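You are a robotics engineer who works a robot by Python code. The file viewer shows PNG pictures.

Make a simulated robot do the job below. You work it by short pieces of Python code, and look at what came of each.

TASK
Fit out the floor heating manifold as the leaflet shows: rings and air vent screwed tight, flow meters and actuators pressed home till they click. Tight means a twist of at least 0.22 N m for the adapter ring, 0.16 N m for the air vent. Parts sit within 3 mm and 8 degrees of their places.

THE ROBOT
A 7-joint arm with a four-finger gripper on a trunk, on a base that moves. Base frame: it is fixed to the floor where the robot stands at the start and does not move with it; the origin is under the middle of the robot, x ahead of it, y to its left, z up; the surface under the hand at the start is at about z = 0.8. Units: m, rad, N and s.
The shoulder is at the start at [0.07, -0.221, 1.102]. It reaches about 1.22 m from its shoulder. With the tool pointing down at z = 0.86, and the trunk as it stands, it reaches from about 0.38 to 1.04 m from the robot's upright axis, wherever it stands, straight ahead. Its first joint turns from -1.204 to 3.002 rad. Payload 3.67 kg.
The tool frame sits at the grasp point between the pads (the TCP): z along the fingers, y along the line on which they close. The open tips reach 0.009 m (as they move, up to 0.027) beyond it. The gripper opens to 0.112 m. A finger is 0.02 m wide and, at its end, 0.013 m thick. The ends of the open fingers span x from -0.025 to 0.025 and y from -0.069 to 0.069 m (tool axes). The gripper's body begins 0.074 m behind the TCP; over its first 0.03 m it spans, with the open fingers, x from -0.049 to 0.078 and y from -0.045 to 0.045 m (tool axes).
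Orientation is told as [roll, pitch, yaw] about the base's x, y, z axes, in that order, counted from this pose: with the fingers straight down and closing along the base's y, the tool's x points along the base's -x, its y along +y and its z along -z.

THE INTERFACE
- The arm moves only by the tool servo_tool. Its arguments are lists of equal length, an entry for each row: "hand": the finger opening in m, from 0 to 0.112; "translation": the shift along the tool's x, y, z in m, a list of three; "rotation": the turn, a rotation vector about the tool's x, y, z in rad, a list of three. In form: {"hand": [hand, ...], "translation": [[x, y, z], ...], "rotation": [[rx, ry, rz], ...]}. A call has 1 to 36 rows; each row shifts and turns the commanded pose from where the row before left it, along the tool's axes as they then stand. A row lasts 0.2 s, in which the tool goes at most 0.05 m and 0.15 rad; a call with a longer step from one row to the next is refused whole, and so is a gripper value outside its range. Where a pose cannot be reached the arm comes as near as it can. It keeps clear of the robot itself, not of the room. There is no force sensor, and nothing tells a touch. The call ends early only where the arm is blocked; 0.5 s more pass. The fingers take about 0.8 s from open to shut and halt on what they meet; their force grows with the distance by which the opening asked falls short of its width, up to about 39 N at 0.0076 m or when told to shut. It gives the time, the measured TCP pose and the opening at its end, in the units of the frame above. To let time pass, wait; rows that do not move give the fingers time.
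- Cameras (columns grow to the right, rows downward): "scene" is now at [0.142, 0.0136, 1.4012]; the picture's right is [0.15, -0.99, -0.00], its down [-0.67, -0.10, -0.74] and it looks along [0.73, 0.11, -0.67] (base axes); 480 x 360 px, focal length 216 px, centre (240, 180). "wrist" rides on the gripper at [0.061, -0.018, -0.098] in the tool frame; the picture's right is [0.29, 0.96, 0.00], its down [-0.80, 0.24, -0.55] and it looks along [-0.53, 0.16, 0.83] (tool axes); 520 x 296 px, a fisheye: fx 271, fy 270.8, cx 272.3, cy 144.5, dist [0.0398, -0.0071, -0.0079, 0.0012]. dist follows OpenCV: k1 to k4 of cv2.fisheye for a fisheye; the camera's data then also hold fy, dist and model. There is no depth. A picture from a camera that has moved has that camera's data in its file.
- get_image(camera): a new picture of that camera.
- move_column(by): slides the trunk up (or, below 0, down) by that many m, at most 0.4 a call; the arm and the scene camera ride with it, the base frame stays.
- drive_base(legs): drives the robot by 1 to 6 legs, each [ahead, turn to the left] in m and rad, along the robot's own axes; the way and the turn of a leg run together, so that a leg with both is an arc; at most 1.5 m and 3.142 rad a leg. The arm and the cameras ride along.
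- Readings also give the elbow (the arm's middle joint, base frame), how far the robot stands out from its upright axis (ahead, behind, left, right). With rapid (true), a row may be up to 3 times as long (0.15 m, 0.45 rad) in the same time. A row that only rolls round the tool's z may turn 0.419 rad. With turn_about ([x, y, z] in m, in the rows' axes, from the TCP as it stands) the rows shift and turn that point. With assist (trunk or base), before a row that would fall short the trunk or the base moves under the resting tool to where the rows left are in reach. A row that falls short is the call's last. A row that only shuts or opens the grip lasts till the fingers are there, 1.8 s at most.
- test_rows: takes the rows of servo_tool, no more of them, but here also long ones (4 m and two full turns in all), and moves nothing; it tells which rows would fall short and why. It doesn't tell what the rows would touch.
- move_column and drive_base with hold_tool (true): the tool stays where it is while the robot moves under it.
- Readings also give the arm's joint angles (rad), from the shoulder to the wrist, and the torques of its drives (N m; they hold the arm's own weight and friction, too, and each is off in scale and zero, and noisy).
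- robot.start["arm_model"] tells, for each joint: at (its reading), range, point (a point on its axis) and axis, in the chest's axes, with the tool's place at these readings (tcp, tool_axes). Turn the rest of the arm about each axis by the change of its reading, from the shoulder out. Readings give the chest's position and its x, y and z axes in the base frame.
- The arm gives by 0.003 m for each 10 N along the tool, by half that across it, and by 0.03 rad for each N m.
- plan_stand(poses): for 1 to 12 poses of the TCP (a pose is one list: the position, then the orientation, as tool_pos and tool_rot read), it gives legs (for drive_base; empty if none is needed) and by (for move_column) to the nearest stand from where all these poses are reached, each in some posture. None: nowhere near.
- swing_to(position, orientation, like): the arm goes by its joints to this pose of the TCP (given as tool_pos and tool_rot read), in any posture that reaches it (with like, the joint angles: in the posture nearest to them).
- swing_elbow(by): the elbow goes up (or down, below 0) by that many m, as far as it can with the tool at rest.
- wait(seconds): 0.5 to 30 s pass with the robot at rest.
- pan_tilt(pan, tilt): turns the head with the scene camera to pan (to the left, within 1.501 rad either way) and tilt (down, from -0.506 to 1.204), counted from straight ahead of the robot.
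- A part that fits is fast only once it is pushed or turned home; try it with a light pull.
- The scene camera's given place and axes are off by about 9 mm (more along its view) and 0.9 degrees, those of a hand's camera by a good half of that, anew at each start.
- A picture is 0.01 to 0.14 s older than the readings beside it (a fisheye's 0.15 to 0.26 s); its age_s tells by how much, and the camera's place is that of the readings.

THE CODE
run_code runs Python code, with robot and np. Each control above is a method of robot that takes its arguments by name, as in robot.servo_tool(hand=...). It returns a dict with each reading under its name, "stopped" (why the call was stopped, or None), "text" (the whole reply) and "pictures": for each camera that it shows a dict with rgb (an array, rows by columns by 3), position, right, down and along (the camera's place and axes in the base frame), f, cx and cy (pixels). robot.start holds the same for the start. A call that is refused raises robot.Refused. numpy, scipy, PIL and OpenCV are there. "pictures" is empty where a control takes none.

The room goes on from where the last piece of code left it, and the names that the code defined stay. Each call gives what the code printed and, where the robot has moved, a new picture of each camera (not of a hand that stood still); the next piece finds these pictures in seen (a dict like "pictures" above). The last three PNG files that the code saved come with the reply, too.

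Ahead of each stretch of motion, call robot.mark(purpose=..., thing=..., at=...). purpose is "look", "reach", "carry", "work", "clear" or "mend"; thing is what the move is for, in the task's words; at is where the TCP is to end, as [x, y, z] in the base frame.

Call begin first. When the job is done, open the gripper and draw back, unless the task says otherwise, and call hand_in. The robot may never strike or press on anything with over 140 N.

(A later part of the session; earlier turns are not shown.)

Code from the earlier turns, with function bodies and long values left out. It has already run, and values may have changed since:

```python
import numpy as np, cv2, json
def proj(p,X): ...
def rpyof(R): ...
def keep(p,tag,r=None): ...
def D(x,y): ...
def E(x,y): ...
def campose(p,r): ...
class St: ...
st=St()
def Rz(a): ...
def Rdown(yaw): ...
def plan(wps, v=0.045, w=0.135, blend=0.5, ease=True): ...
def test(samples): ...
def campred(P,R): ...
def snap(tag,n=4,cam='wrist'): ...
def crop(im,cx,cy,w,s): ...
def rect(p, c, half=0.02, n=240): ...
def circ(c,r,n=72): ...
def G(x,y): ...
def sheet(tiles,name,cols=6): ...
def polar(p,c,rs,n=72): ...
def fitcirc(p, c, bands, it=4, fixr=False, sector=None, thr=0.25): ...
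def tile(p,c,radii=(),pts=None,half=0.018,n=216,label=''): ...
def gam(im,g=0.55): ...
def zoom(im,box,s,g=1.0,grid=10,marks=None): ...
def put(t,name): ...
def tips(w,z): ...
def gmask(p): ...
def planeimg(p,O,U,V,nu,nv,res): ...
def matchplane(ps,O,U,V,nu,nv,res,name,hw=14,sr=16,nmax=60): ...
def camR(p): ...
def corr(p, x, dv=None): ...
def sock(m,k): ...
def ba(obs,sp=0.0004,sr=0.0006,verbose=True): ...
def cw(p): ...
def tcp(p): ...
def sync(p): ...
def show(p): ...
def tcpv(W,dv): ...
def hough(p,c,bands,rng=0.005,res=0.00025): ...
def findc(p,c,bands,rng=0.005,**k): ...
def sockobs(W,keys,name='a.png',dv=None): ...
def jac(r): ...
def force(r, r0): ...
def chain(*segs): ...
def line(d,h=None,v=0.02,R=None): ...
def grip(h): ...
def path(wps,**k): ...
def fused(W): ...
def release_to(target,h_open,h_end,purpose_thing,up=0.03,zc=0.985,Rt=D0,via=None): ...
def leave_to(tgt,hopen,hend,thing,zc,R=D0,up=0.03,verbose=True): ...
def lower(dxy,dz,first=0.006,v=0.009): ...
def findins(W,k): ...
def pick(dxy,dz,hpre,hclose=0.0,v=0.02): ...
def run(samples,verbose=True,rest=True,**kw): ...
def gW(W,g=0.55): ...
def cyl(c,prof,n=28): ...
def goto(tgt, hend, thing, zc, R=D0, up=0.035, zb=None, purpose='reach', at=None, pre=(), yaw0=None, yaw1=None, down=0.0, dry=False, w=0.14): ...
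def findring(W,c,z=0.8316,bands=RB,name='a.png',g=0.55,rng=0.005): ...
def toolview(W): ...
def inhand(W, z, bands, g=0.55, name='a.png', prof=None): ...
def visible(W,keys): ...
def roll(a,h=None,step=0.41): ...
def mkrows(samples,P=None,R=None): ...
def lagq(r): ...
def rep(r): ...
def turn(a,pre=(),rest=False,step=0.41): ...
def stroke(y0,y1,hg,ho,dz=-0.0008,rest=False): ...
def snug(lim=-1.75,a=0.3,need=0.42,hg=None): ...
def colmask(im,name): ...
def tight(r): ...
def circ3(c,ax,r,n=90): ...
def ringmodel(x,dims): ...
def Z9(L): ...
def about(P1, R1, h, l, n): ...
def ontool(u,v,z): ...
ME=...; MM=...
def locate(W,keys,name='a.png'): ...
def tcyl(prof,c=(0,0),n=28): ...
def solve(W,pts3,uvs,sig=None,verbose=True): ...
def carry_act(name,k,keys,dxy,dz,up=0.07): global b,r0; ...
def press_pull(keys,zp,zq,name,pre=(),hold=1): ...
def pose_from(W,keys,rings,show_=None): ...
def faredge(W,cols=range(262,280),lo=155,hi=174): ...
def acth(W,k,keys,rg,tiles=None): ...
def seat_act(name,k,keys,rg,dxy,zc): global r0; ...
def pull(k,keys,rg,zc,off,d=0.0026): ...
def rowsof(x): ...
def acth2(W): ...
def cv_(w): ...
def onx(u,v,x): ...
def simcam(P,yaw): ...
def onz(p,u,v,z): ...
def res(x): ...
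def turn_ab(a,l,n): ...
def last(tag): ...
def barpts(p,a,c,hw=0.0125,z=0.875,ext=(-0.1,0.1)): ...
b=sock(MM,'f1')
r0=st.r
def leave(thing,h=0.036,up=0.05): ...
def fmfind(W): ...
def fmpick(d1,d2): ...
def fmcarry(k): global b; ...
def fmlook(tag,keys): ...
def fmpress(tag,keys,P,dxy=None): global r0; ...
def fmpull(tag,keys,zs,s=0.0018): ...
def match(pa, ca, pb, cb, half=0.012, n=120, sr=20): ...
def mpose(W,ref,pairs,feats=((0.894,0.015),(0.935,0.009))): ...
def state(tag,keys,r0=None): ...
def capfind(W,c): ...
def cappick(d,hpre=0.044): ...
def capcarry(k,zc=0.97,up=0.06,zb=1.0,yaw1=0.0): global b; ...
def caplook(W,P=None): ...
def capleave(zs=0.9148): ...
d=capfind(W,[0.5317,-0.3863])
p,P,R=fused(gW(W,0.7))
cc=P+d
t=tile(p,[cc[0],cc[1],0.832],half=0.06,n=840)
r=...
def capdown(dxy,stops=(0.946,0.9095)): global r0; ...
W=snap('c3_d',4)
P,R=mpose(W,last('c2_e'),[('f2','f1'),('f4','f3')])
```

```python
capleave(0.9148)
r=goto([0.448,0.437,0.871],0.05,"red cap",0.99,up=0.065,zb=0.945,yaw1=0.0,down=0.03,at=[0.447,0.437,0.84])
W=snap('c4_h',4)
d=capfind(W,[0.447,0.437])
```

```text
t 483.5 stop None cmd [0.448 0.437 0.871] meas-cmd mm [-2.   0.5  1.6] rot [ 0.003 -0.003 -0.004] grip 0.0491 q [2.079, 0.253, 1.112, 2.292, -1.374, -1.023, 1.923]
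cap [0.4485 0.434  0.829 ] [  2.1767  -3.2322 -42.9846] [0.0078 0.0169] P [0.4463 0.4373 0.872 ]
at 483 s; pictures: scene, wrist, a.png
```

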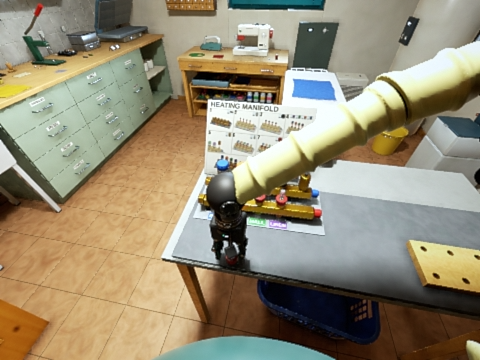

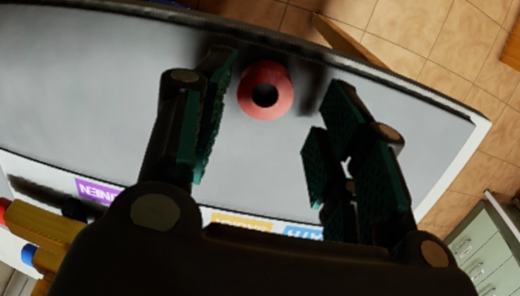

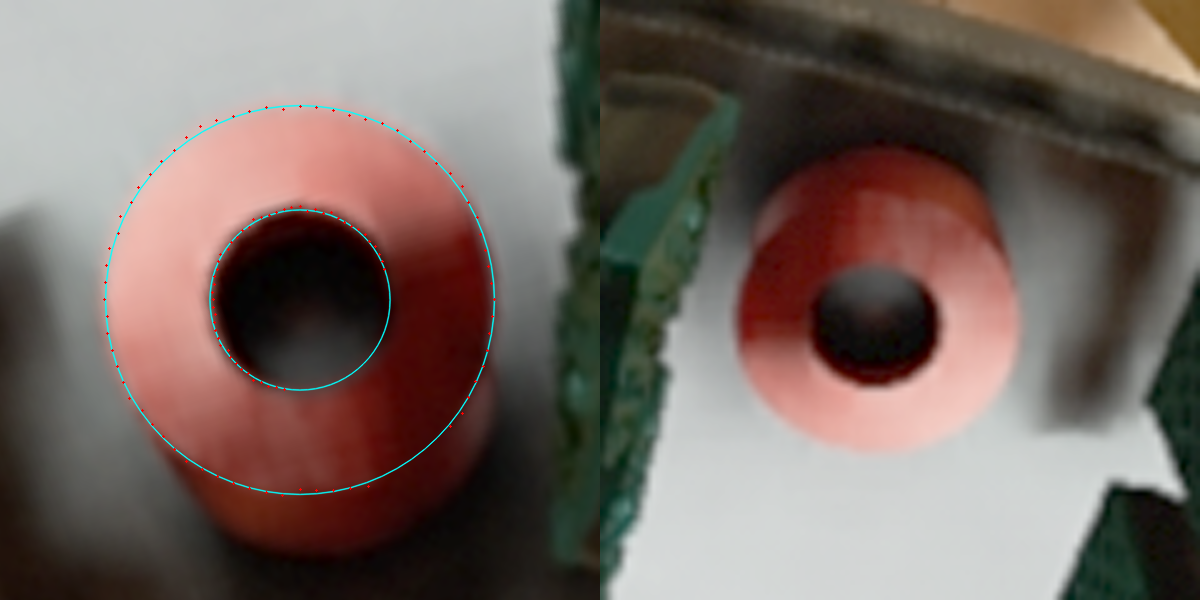

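```python
r=cappick(d+[0.0009,0,0])
if 0.029<r['grip_width']<0.035:
    OFF=np.array([0.0028,0.0,0])
    r=capcarry('f1',zc=0.955,up=0.05,zb=1.003)
    W=snap('c4_f',6)
    P,R=mpose(W,last('c3_f'),[('f3','f2'),('f4','f3')],feats=((0.904,0.02),(0.935,0.009)));print('b in tool',R.T@(b+[0,0,0.045]-P))
    c,c1,P,R=caplook(W)
```

```text
t 485.3 stop None cmd [0.4507 0.4338 0.8395] meas-cmd mm [-1.2 -2.1  2.4] rot [ 0.004 -0.002 -0.002] grip 0.0307 q [2.046, 0.241, 1.063, 2.288, -1.44, -0.99, 1.944]
t 487.4 stop None cmd [0.6266 0.5206 0.977 ] meas-cmd mm [-1.3  1.4  3. ] rot [ 0.004 -0.002  0.   ] grip 0.0307 q [2.068, 0.202, 1.22, 1.803, -1.131, -1.25, 1.497]
dv [ 0.1563 -2.5582 -1.3772  0.1015  0.5574 -0.1215] res [-0.78 -0.5   0.21  0.42  0.52 -0.03 -0.13 -0.14] TCP [0.6249 0.5201 0.9786] rpy [ 0.0028 -0.0011 -0.001 ]
b in tool [0.0012 0.0004 0.0415]
in hand [-0.0006 -0.0001  0.0115] [0.0087 0.017 ]
flange [-0.2488 -1.744   4.3555] [0.0121 0.0072] in tool [ 0.0015 -0.0014  0.0821]
at 487 s; pictures: scene, wrist, a.png, c.png
```

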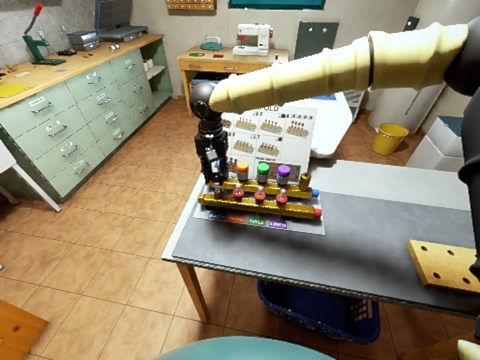

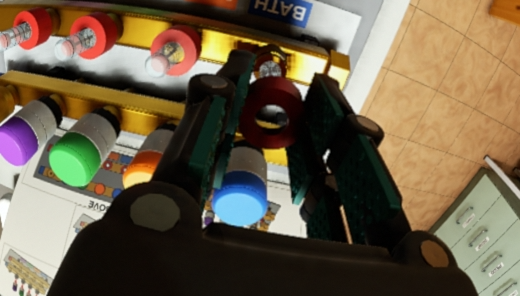

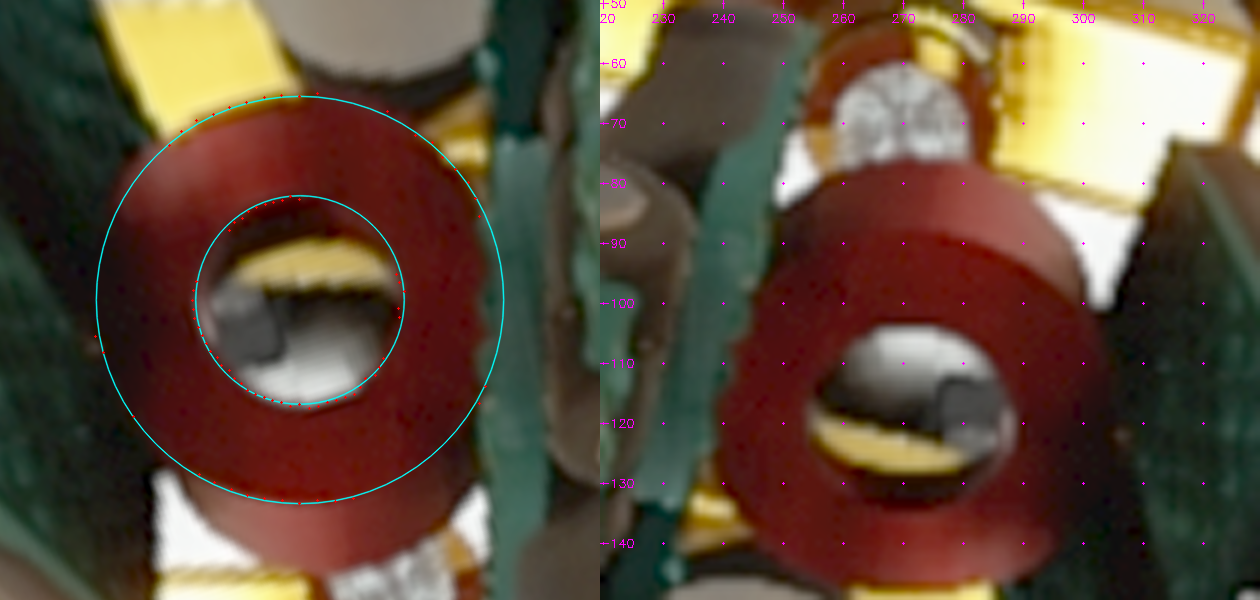

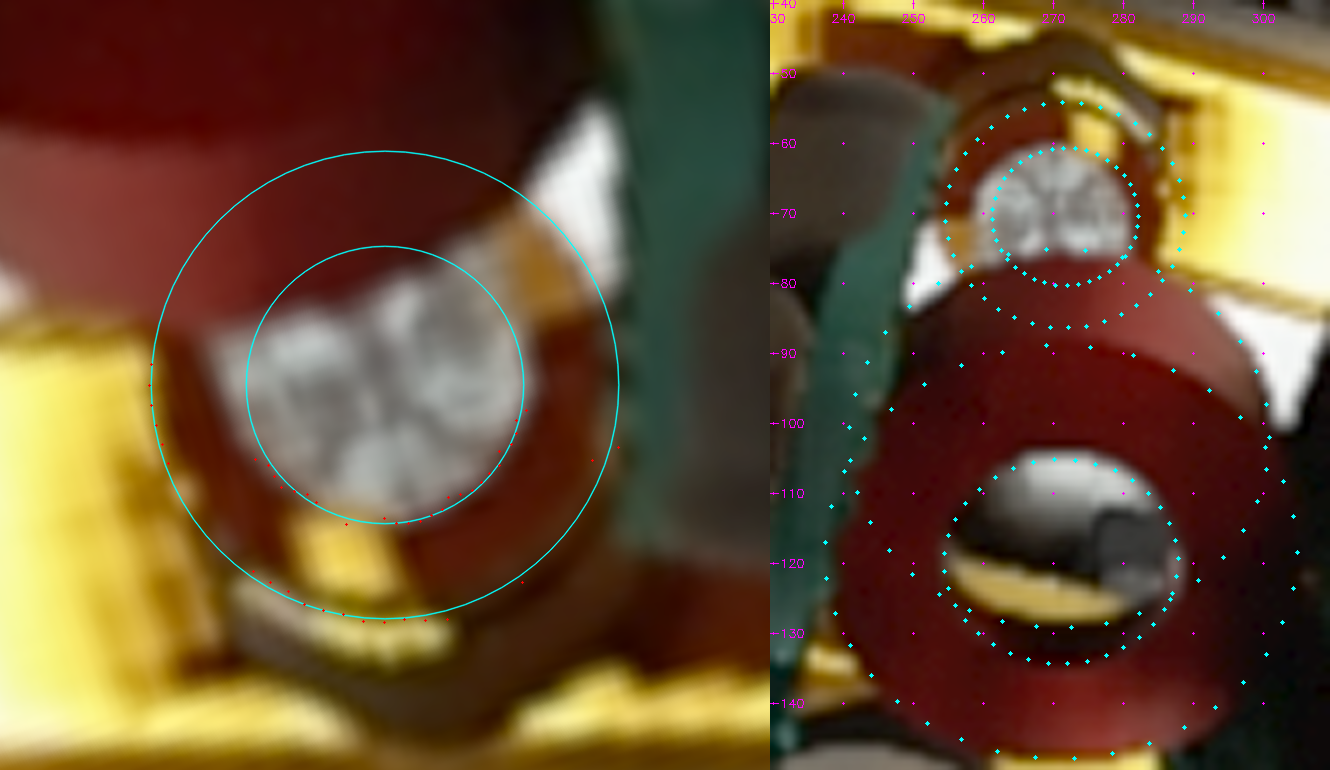

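```python
print(capdown(np.array([-0.0017,-0.0004])))
W=snap('c4_d',4)
P,R=mpose(W,last('c3_d'),[('f3','f2'),('f4','f3')],feats=((0.904,0.02),(0.935,0.009)));print('b-P',b-P,'z-cmd',P[2]-st.P[2])
sheet([zoom(w['rgb'],(230,60,320,190),6,0.55) for w in (last('c1_d'),W)],'a.png',2)
```

```text
F [-2.6 -0.2  0.1] err [-0.4 -0.   1.5]
F [-2.7  0.4 -7.1] err [-0.2 -1.2  4.6] 0.0307
True
dv [-0.2618 -0.6035 -0.6695 -1.3512  2.0618  1.7121] res [-0.37 -0.88  0.33  0.19 -0.32 -0.59  0.34  1.08] TCP [0.623  0.5201 0.9136] rpy [-0.0013  0.0009  0.0004]
b-P [ 0.0007  0.0005 -0.0214] z-cmd 0.004051974543068382
at 490 s; pictures: scene, wrist, a.png
```

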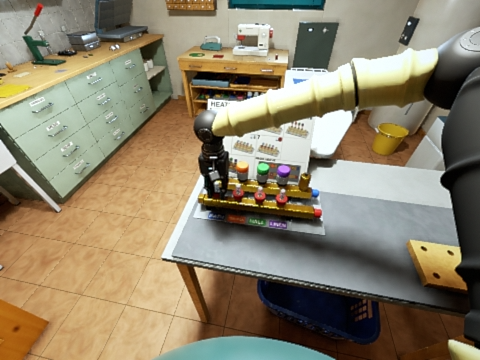

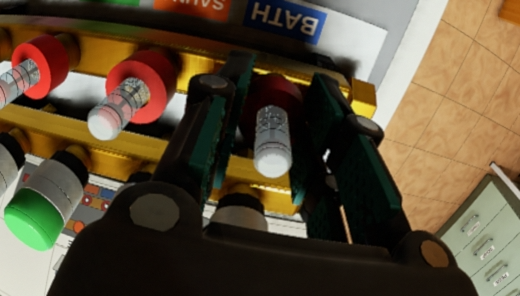

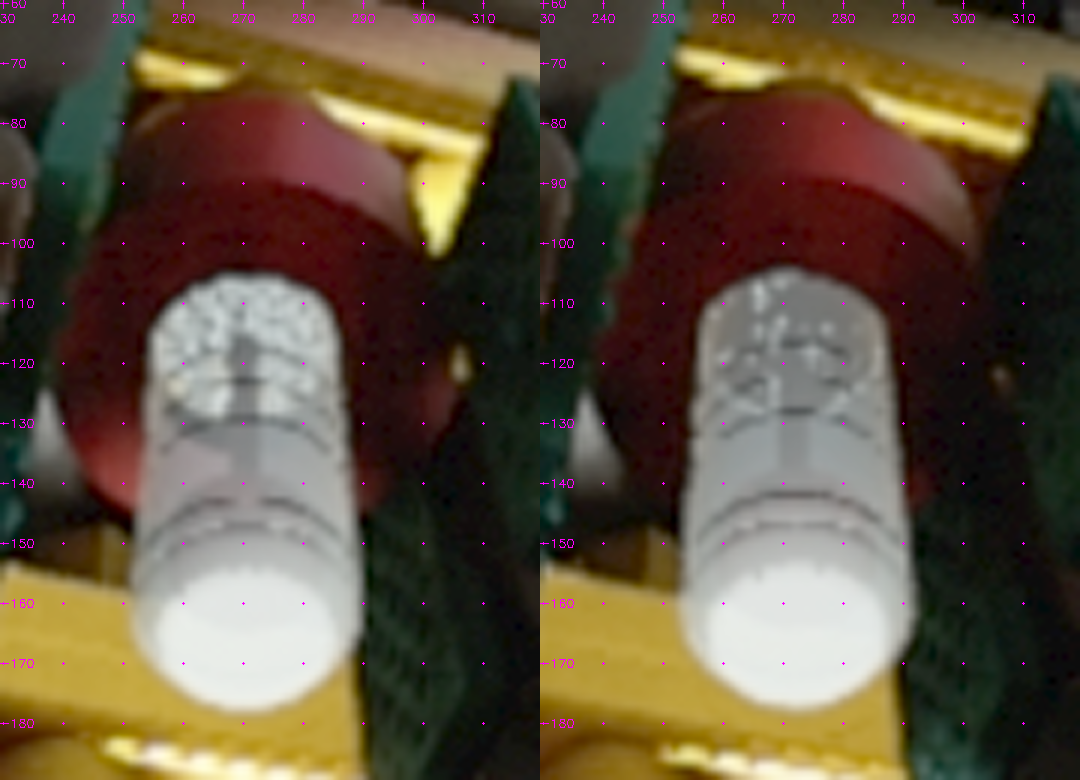

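```python
capleave(0.9135)
r=goto([0.60,0.12,1.06],0.10,"manifold",1.02,up=0.07,zb=1.055,yaw1=0.0,down=0.0,purpose="clear")
W=snap('end',6);S=snap('s',8,'scene')
put(zoom(S['rgb'],(190,95,345,245),8,0.9,grid=0),'a.png')
put(zoom(W['rgb'],(260,0,520,200),5,0.8,grid=0),'c.png')
```

```text
t 493.9 stop None cmd [0.6  0.12 1.06] meas-cmd mm [-3.2 -1.3  2. ] rot [ 0.002 -0.003  0.001] grip 0.0996 q [2.29, 1.005, 1.129, 2.166, -1.168, -1.52, 1.119]
at 494 s; pictures: scene, wrist, a.png, c.png
```

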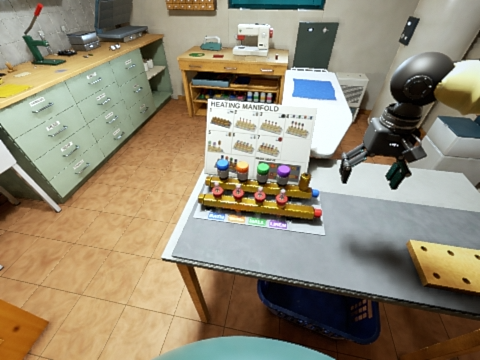

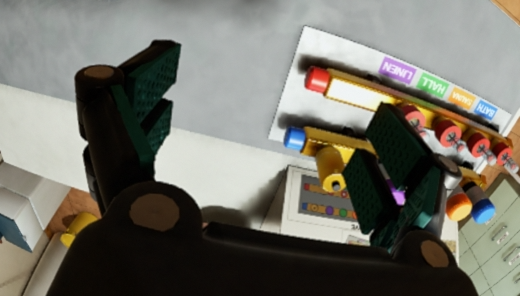

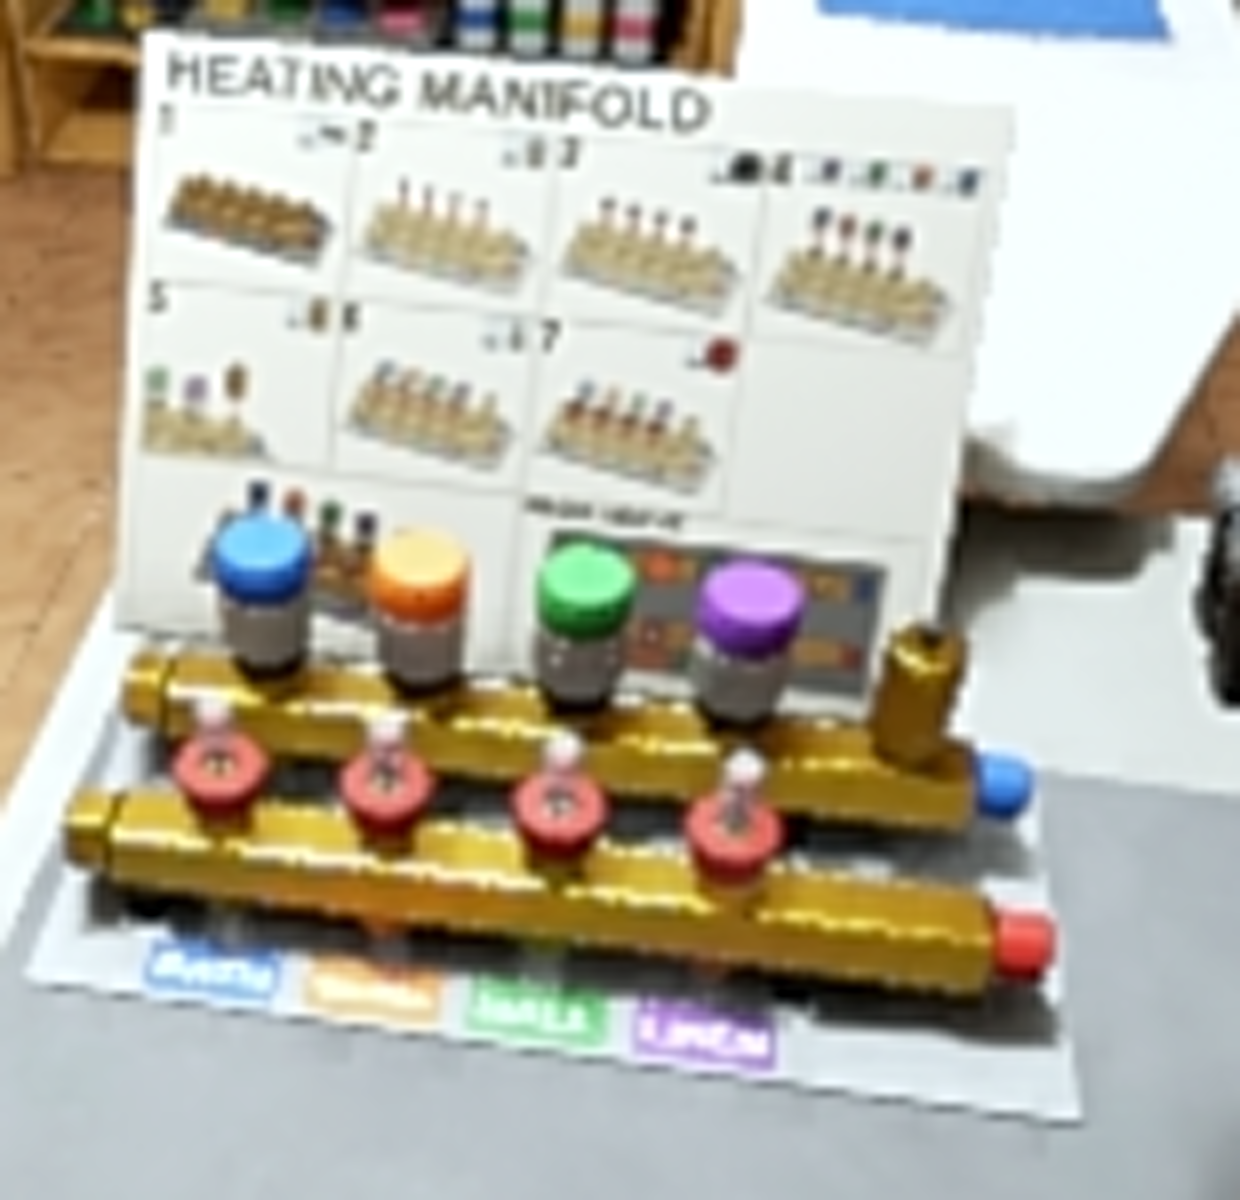

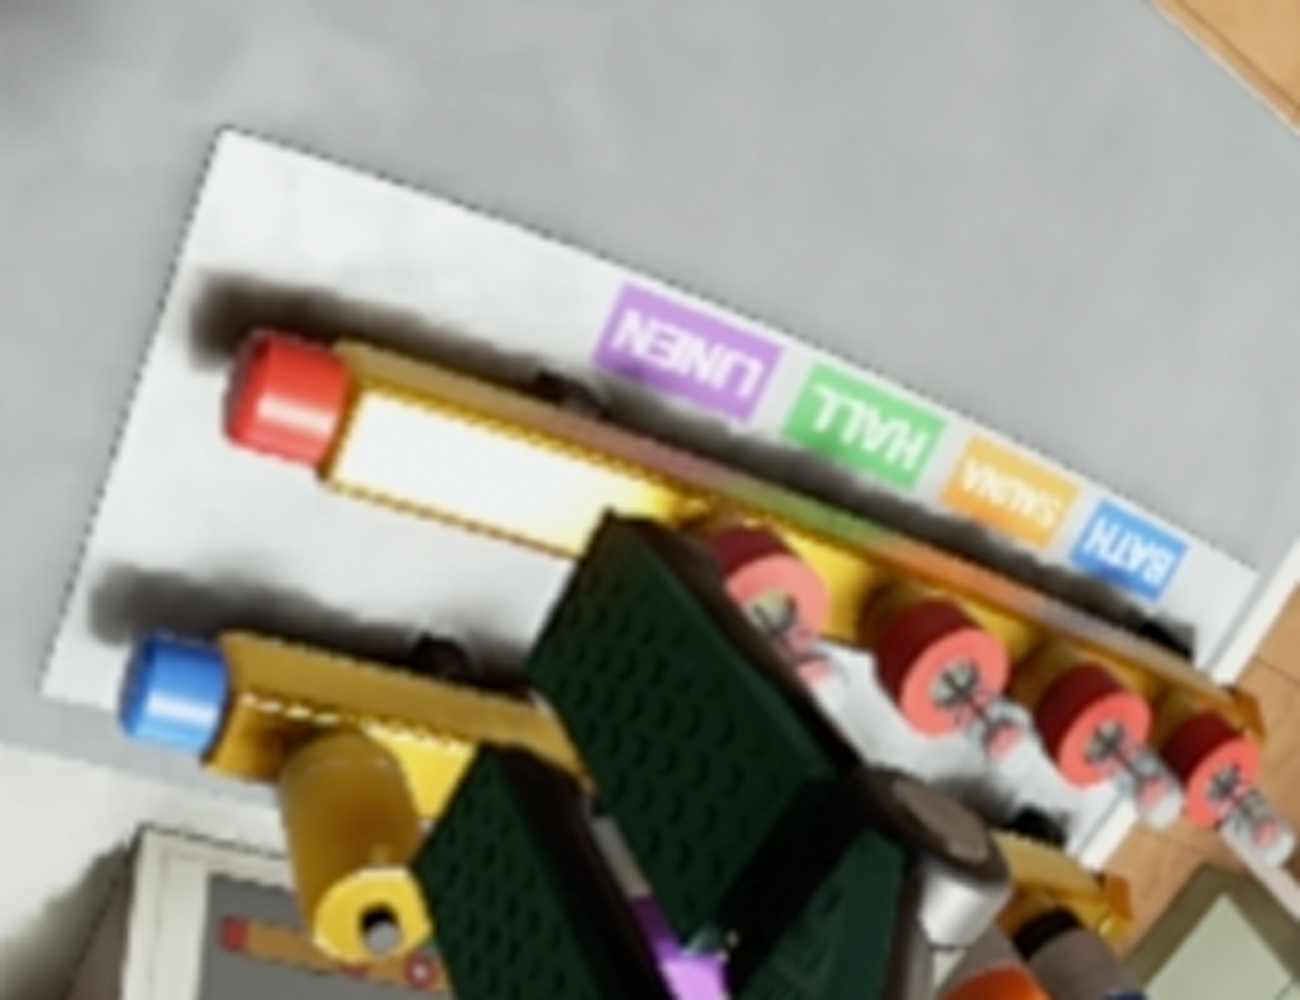

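```python
ts=[]
b5=sock(MM,'b5')
for tag,box in [('o2',(10,110,110,225)),('fm3_f',(30,95,130,210))]:
    w=last(tag);p=corr(w,ME,w['dv'])
    z0=0.8833
    mk=proj(p,cyl(b5,[(0.018,z0),(0.0152,z0+0.050),(0.0045,z0+0.058)],36))
    ts.append(zoom(w['rgb'],box,7,0.7,marks=mk,grid=0))
sheet(ts,'a.png',2)
w=last('c4_f');p=corr(gW(w,0.8),ME,w['dv'])
mk=np.vstack([proj(p,cyl(sock(MM,k),[(0.0168,0.903),(0.0168,0.884),(0.006,0.9373)],30)) for k in('f2','f3','f4')]+[proj(p,cyl(sock(MM,k),[(0.02,0.9495)],30)) for k in('b1','b2','b3','b4')])
put(zoom(w['rgb'],(0,0,280,235),5,0.8,marks=mk,grid=0),'c.png')
# scene: tops of caps and actuators should lie on straight lines
im=S['rgb'].astype(float);red=(im[...,0]>150)&(im[...,0]-im[...,1]>70)&(im[...,0]-im[...,2]>60)
from scipy import ndimage as ni
l,n=ni.label(ni.binary_fill_holes(ni.binary_closing(red[180:208,205:295])));C=np.array([ni.center_of_mass(l==i)[::-1] for i in range(1,n+1) if (l==i).sum()>25])+[205,180]
print(C, C[:,1]-np.polyval(np.polyfit(C[:,0],C[:,1],1),C[:,0]))
```

```text
[[217.0192 190.8846]
 [237.86   193.14  ]
 [259.5    195.7308]
 [280.9259 198.6481]] [ 0.1432 -0.1302 -0.1653  0.1523]
at 494 s; pictures: a.png, c.png
```

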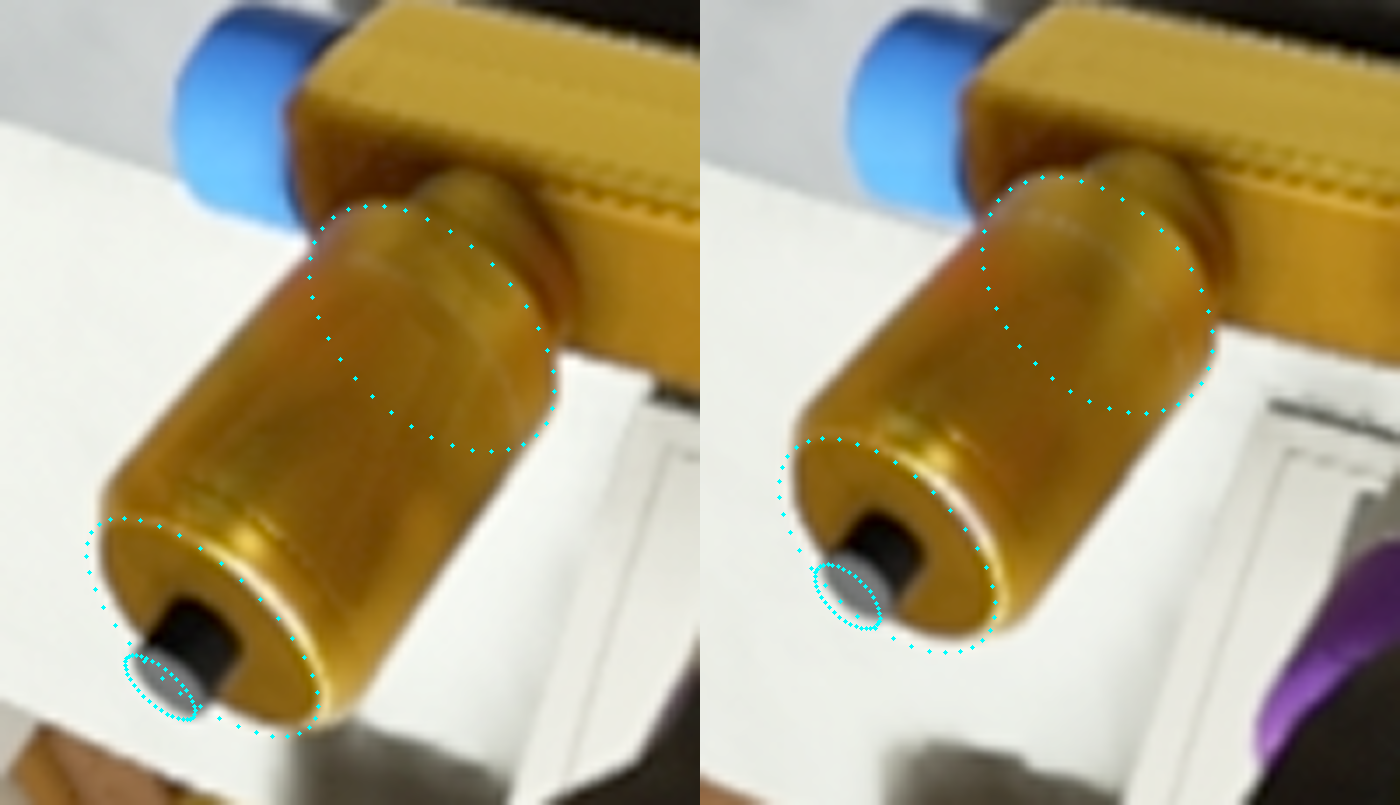

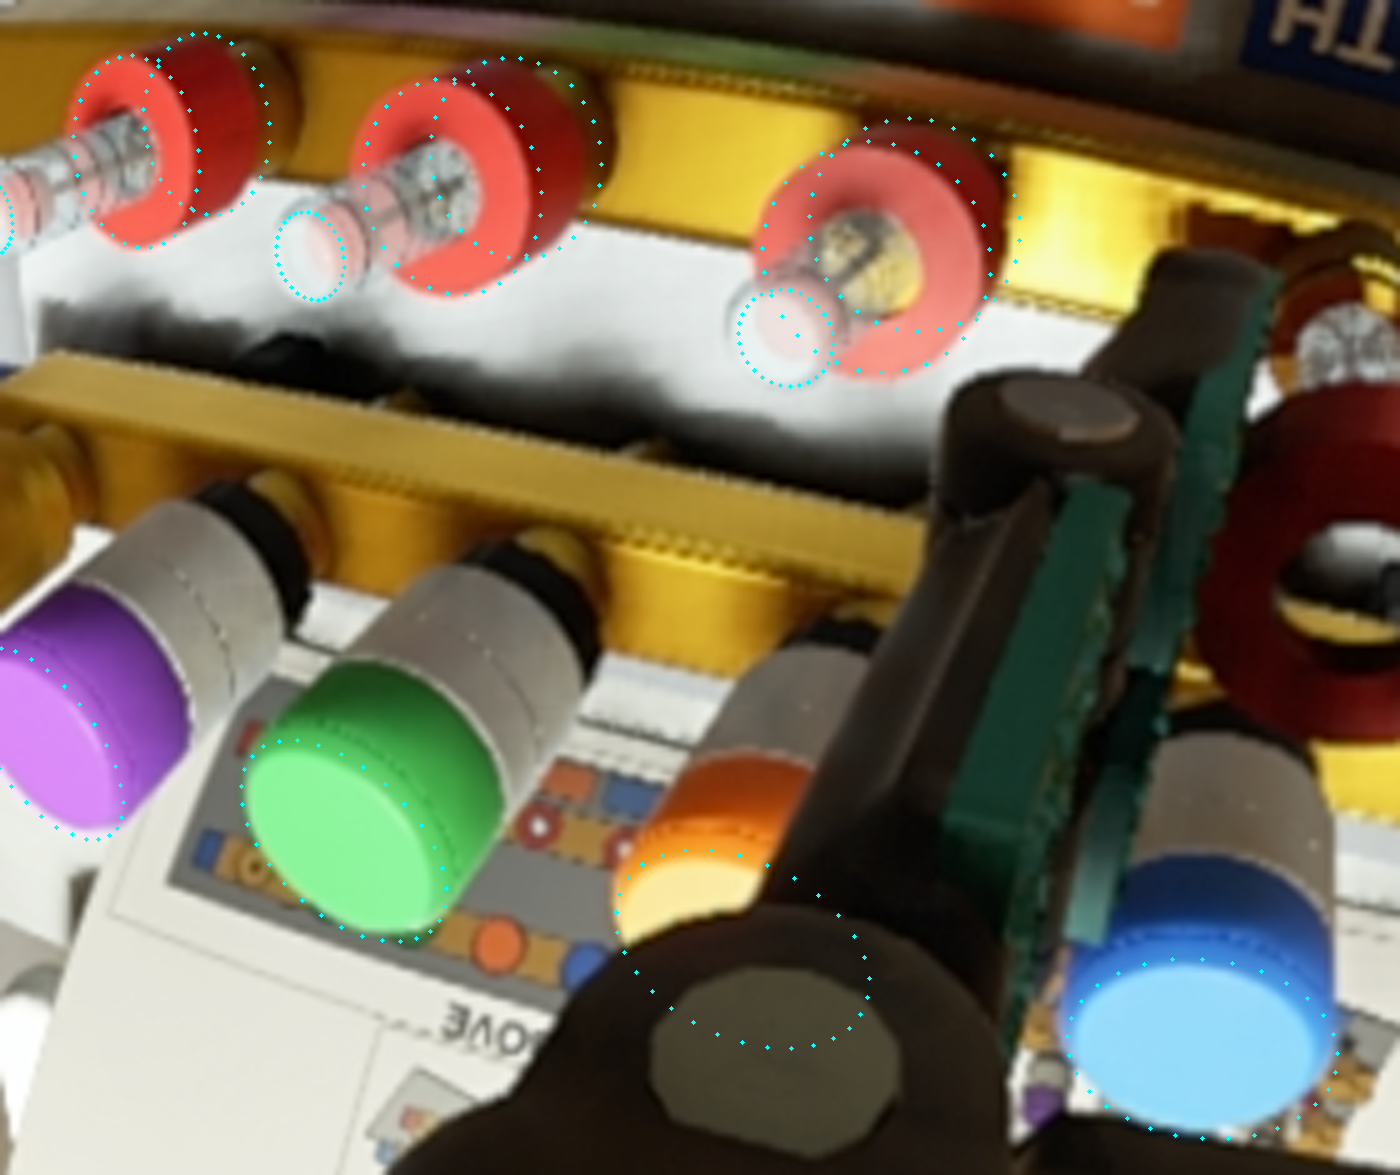

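Request:
hand_in()

```text
Handed in.
```

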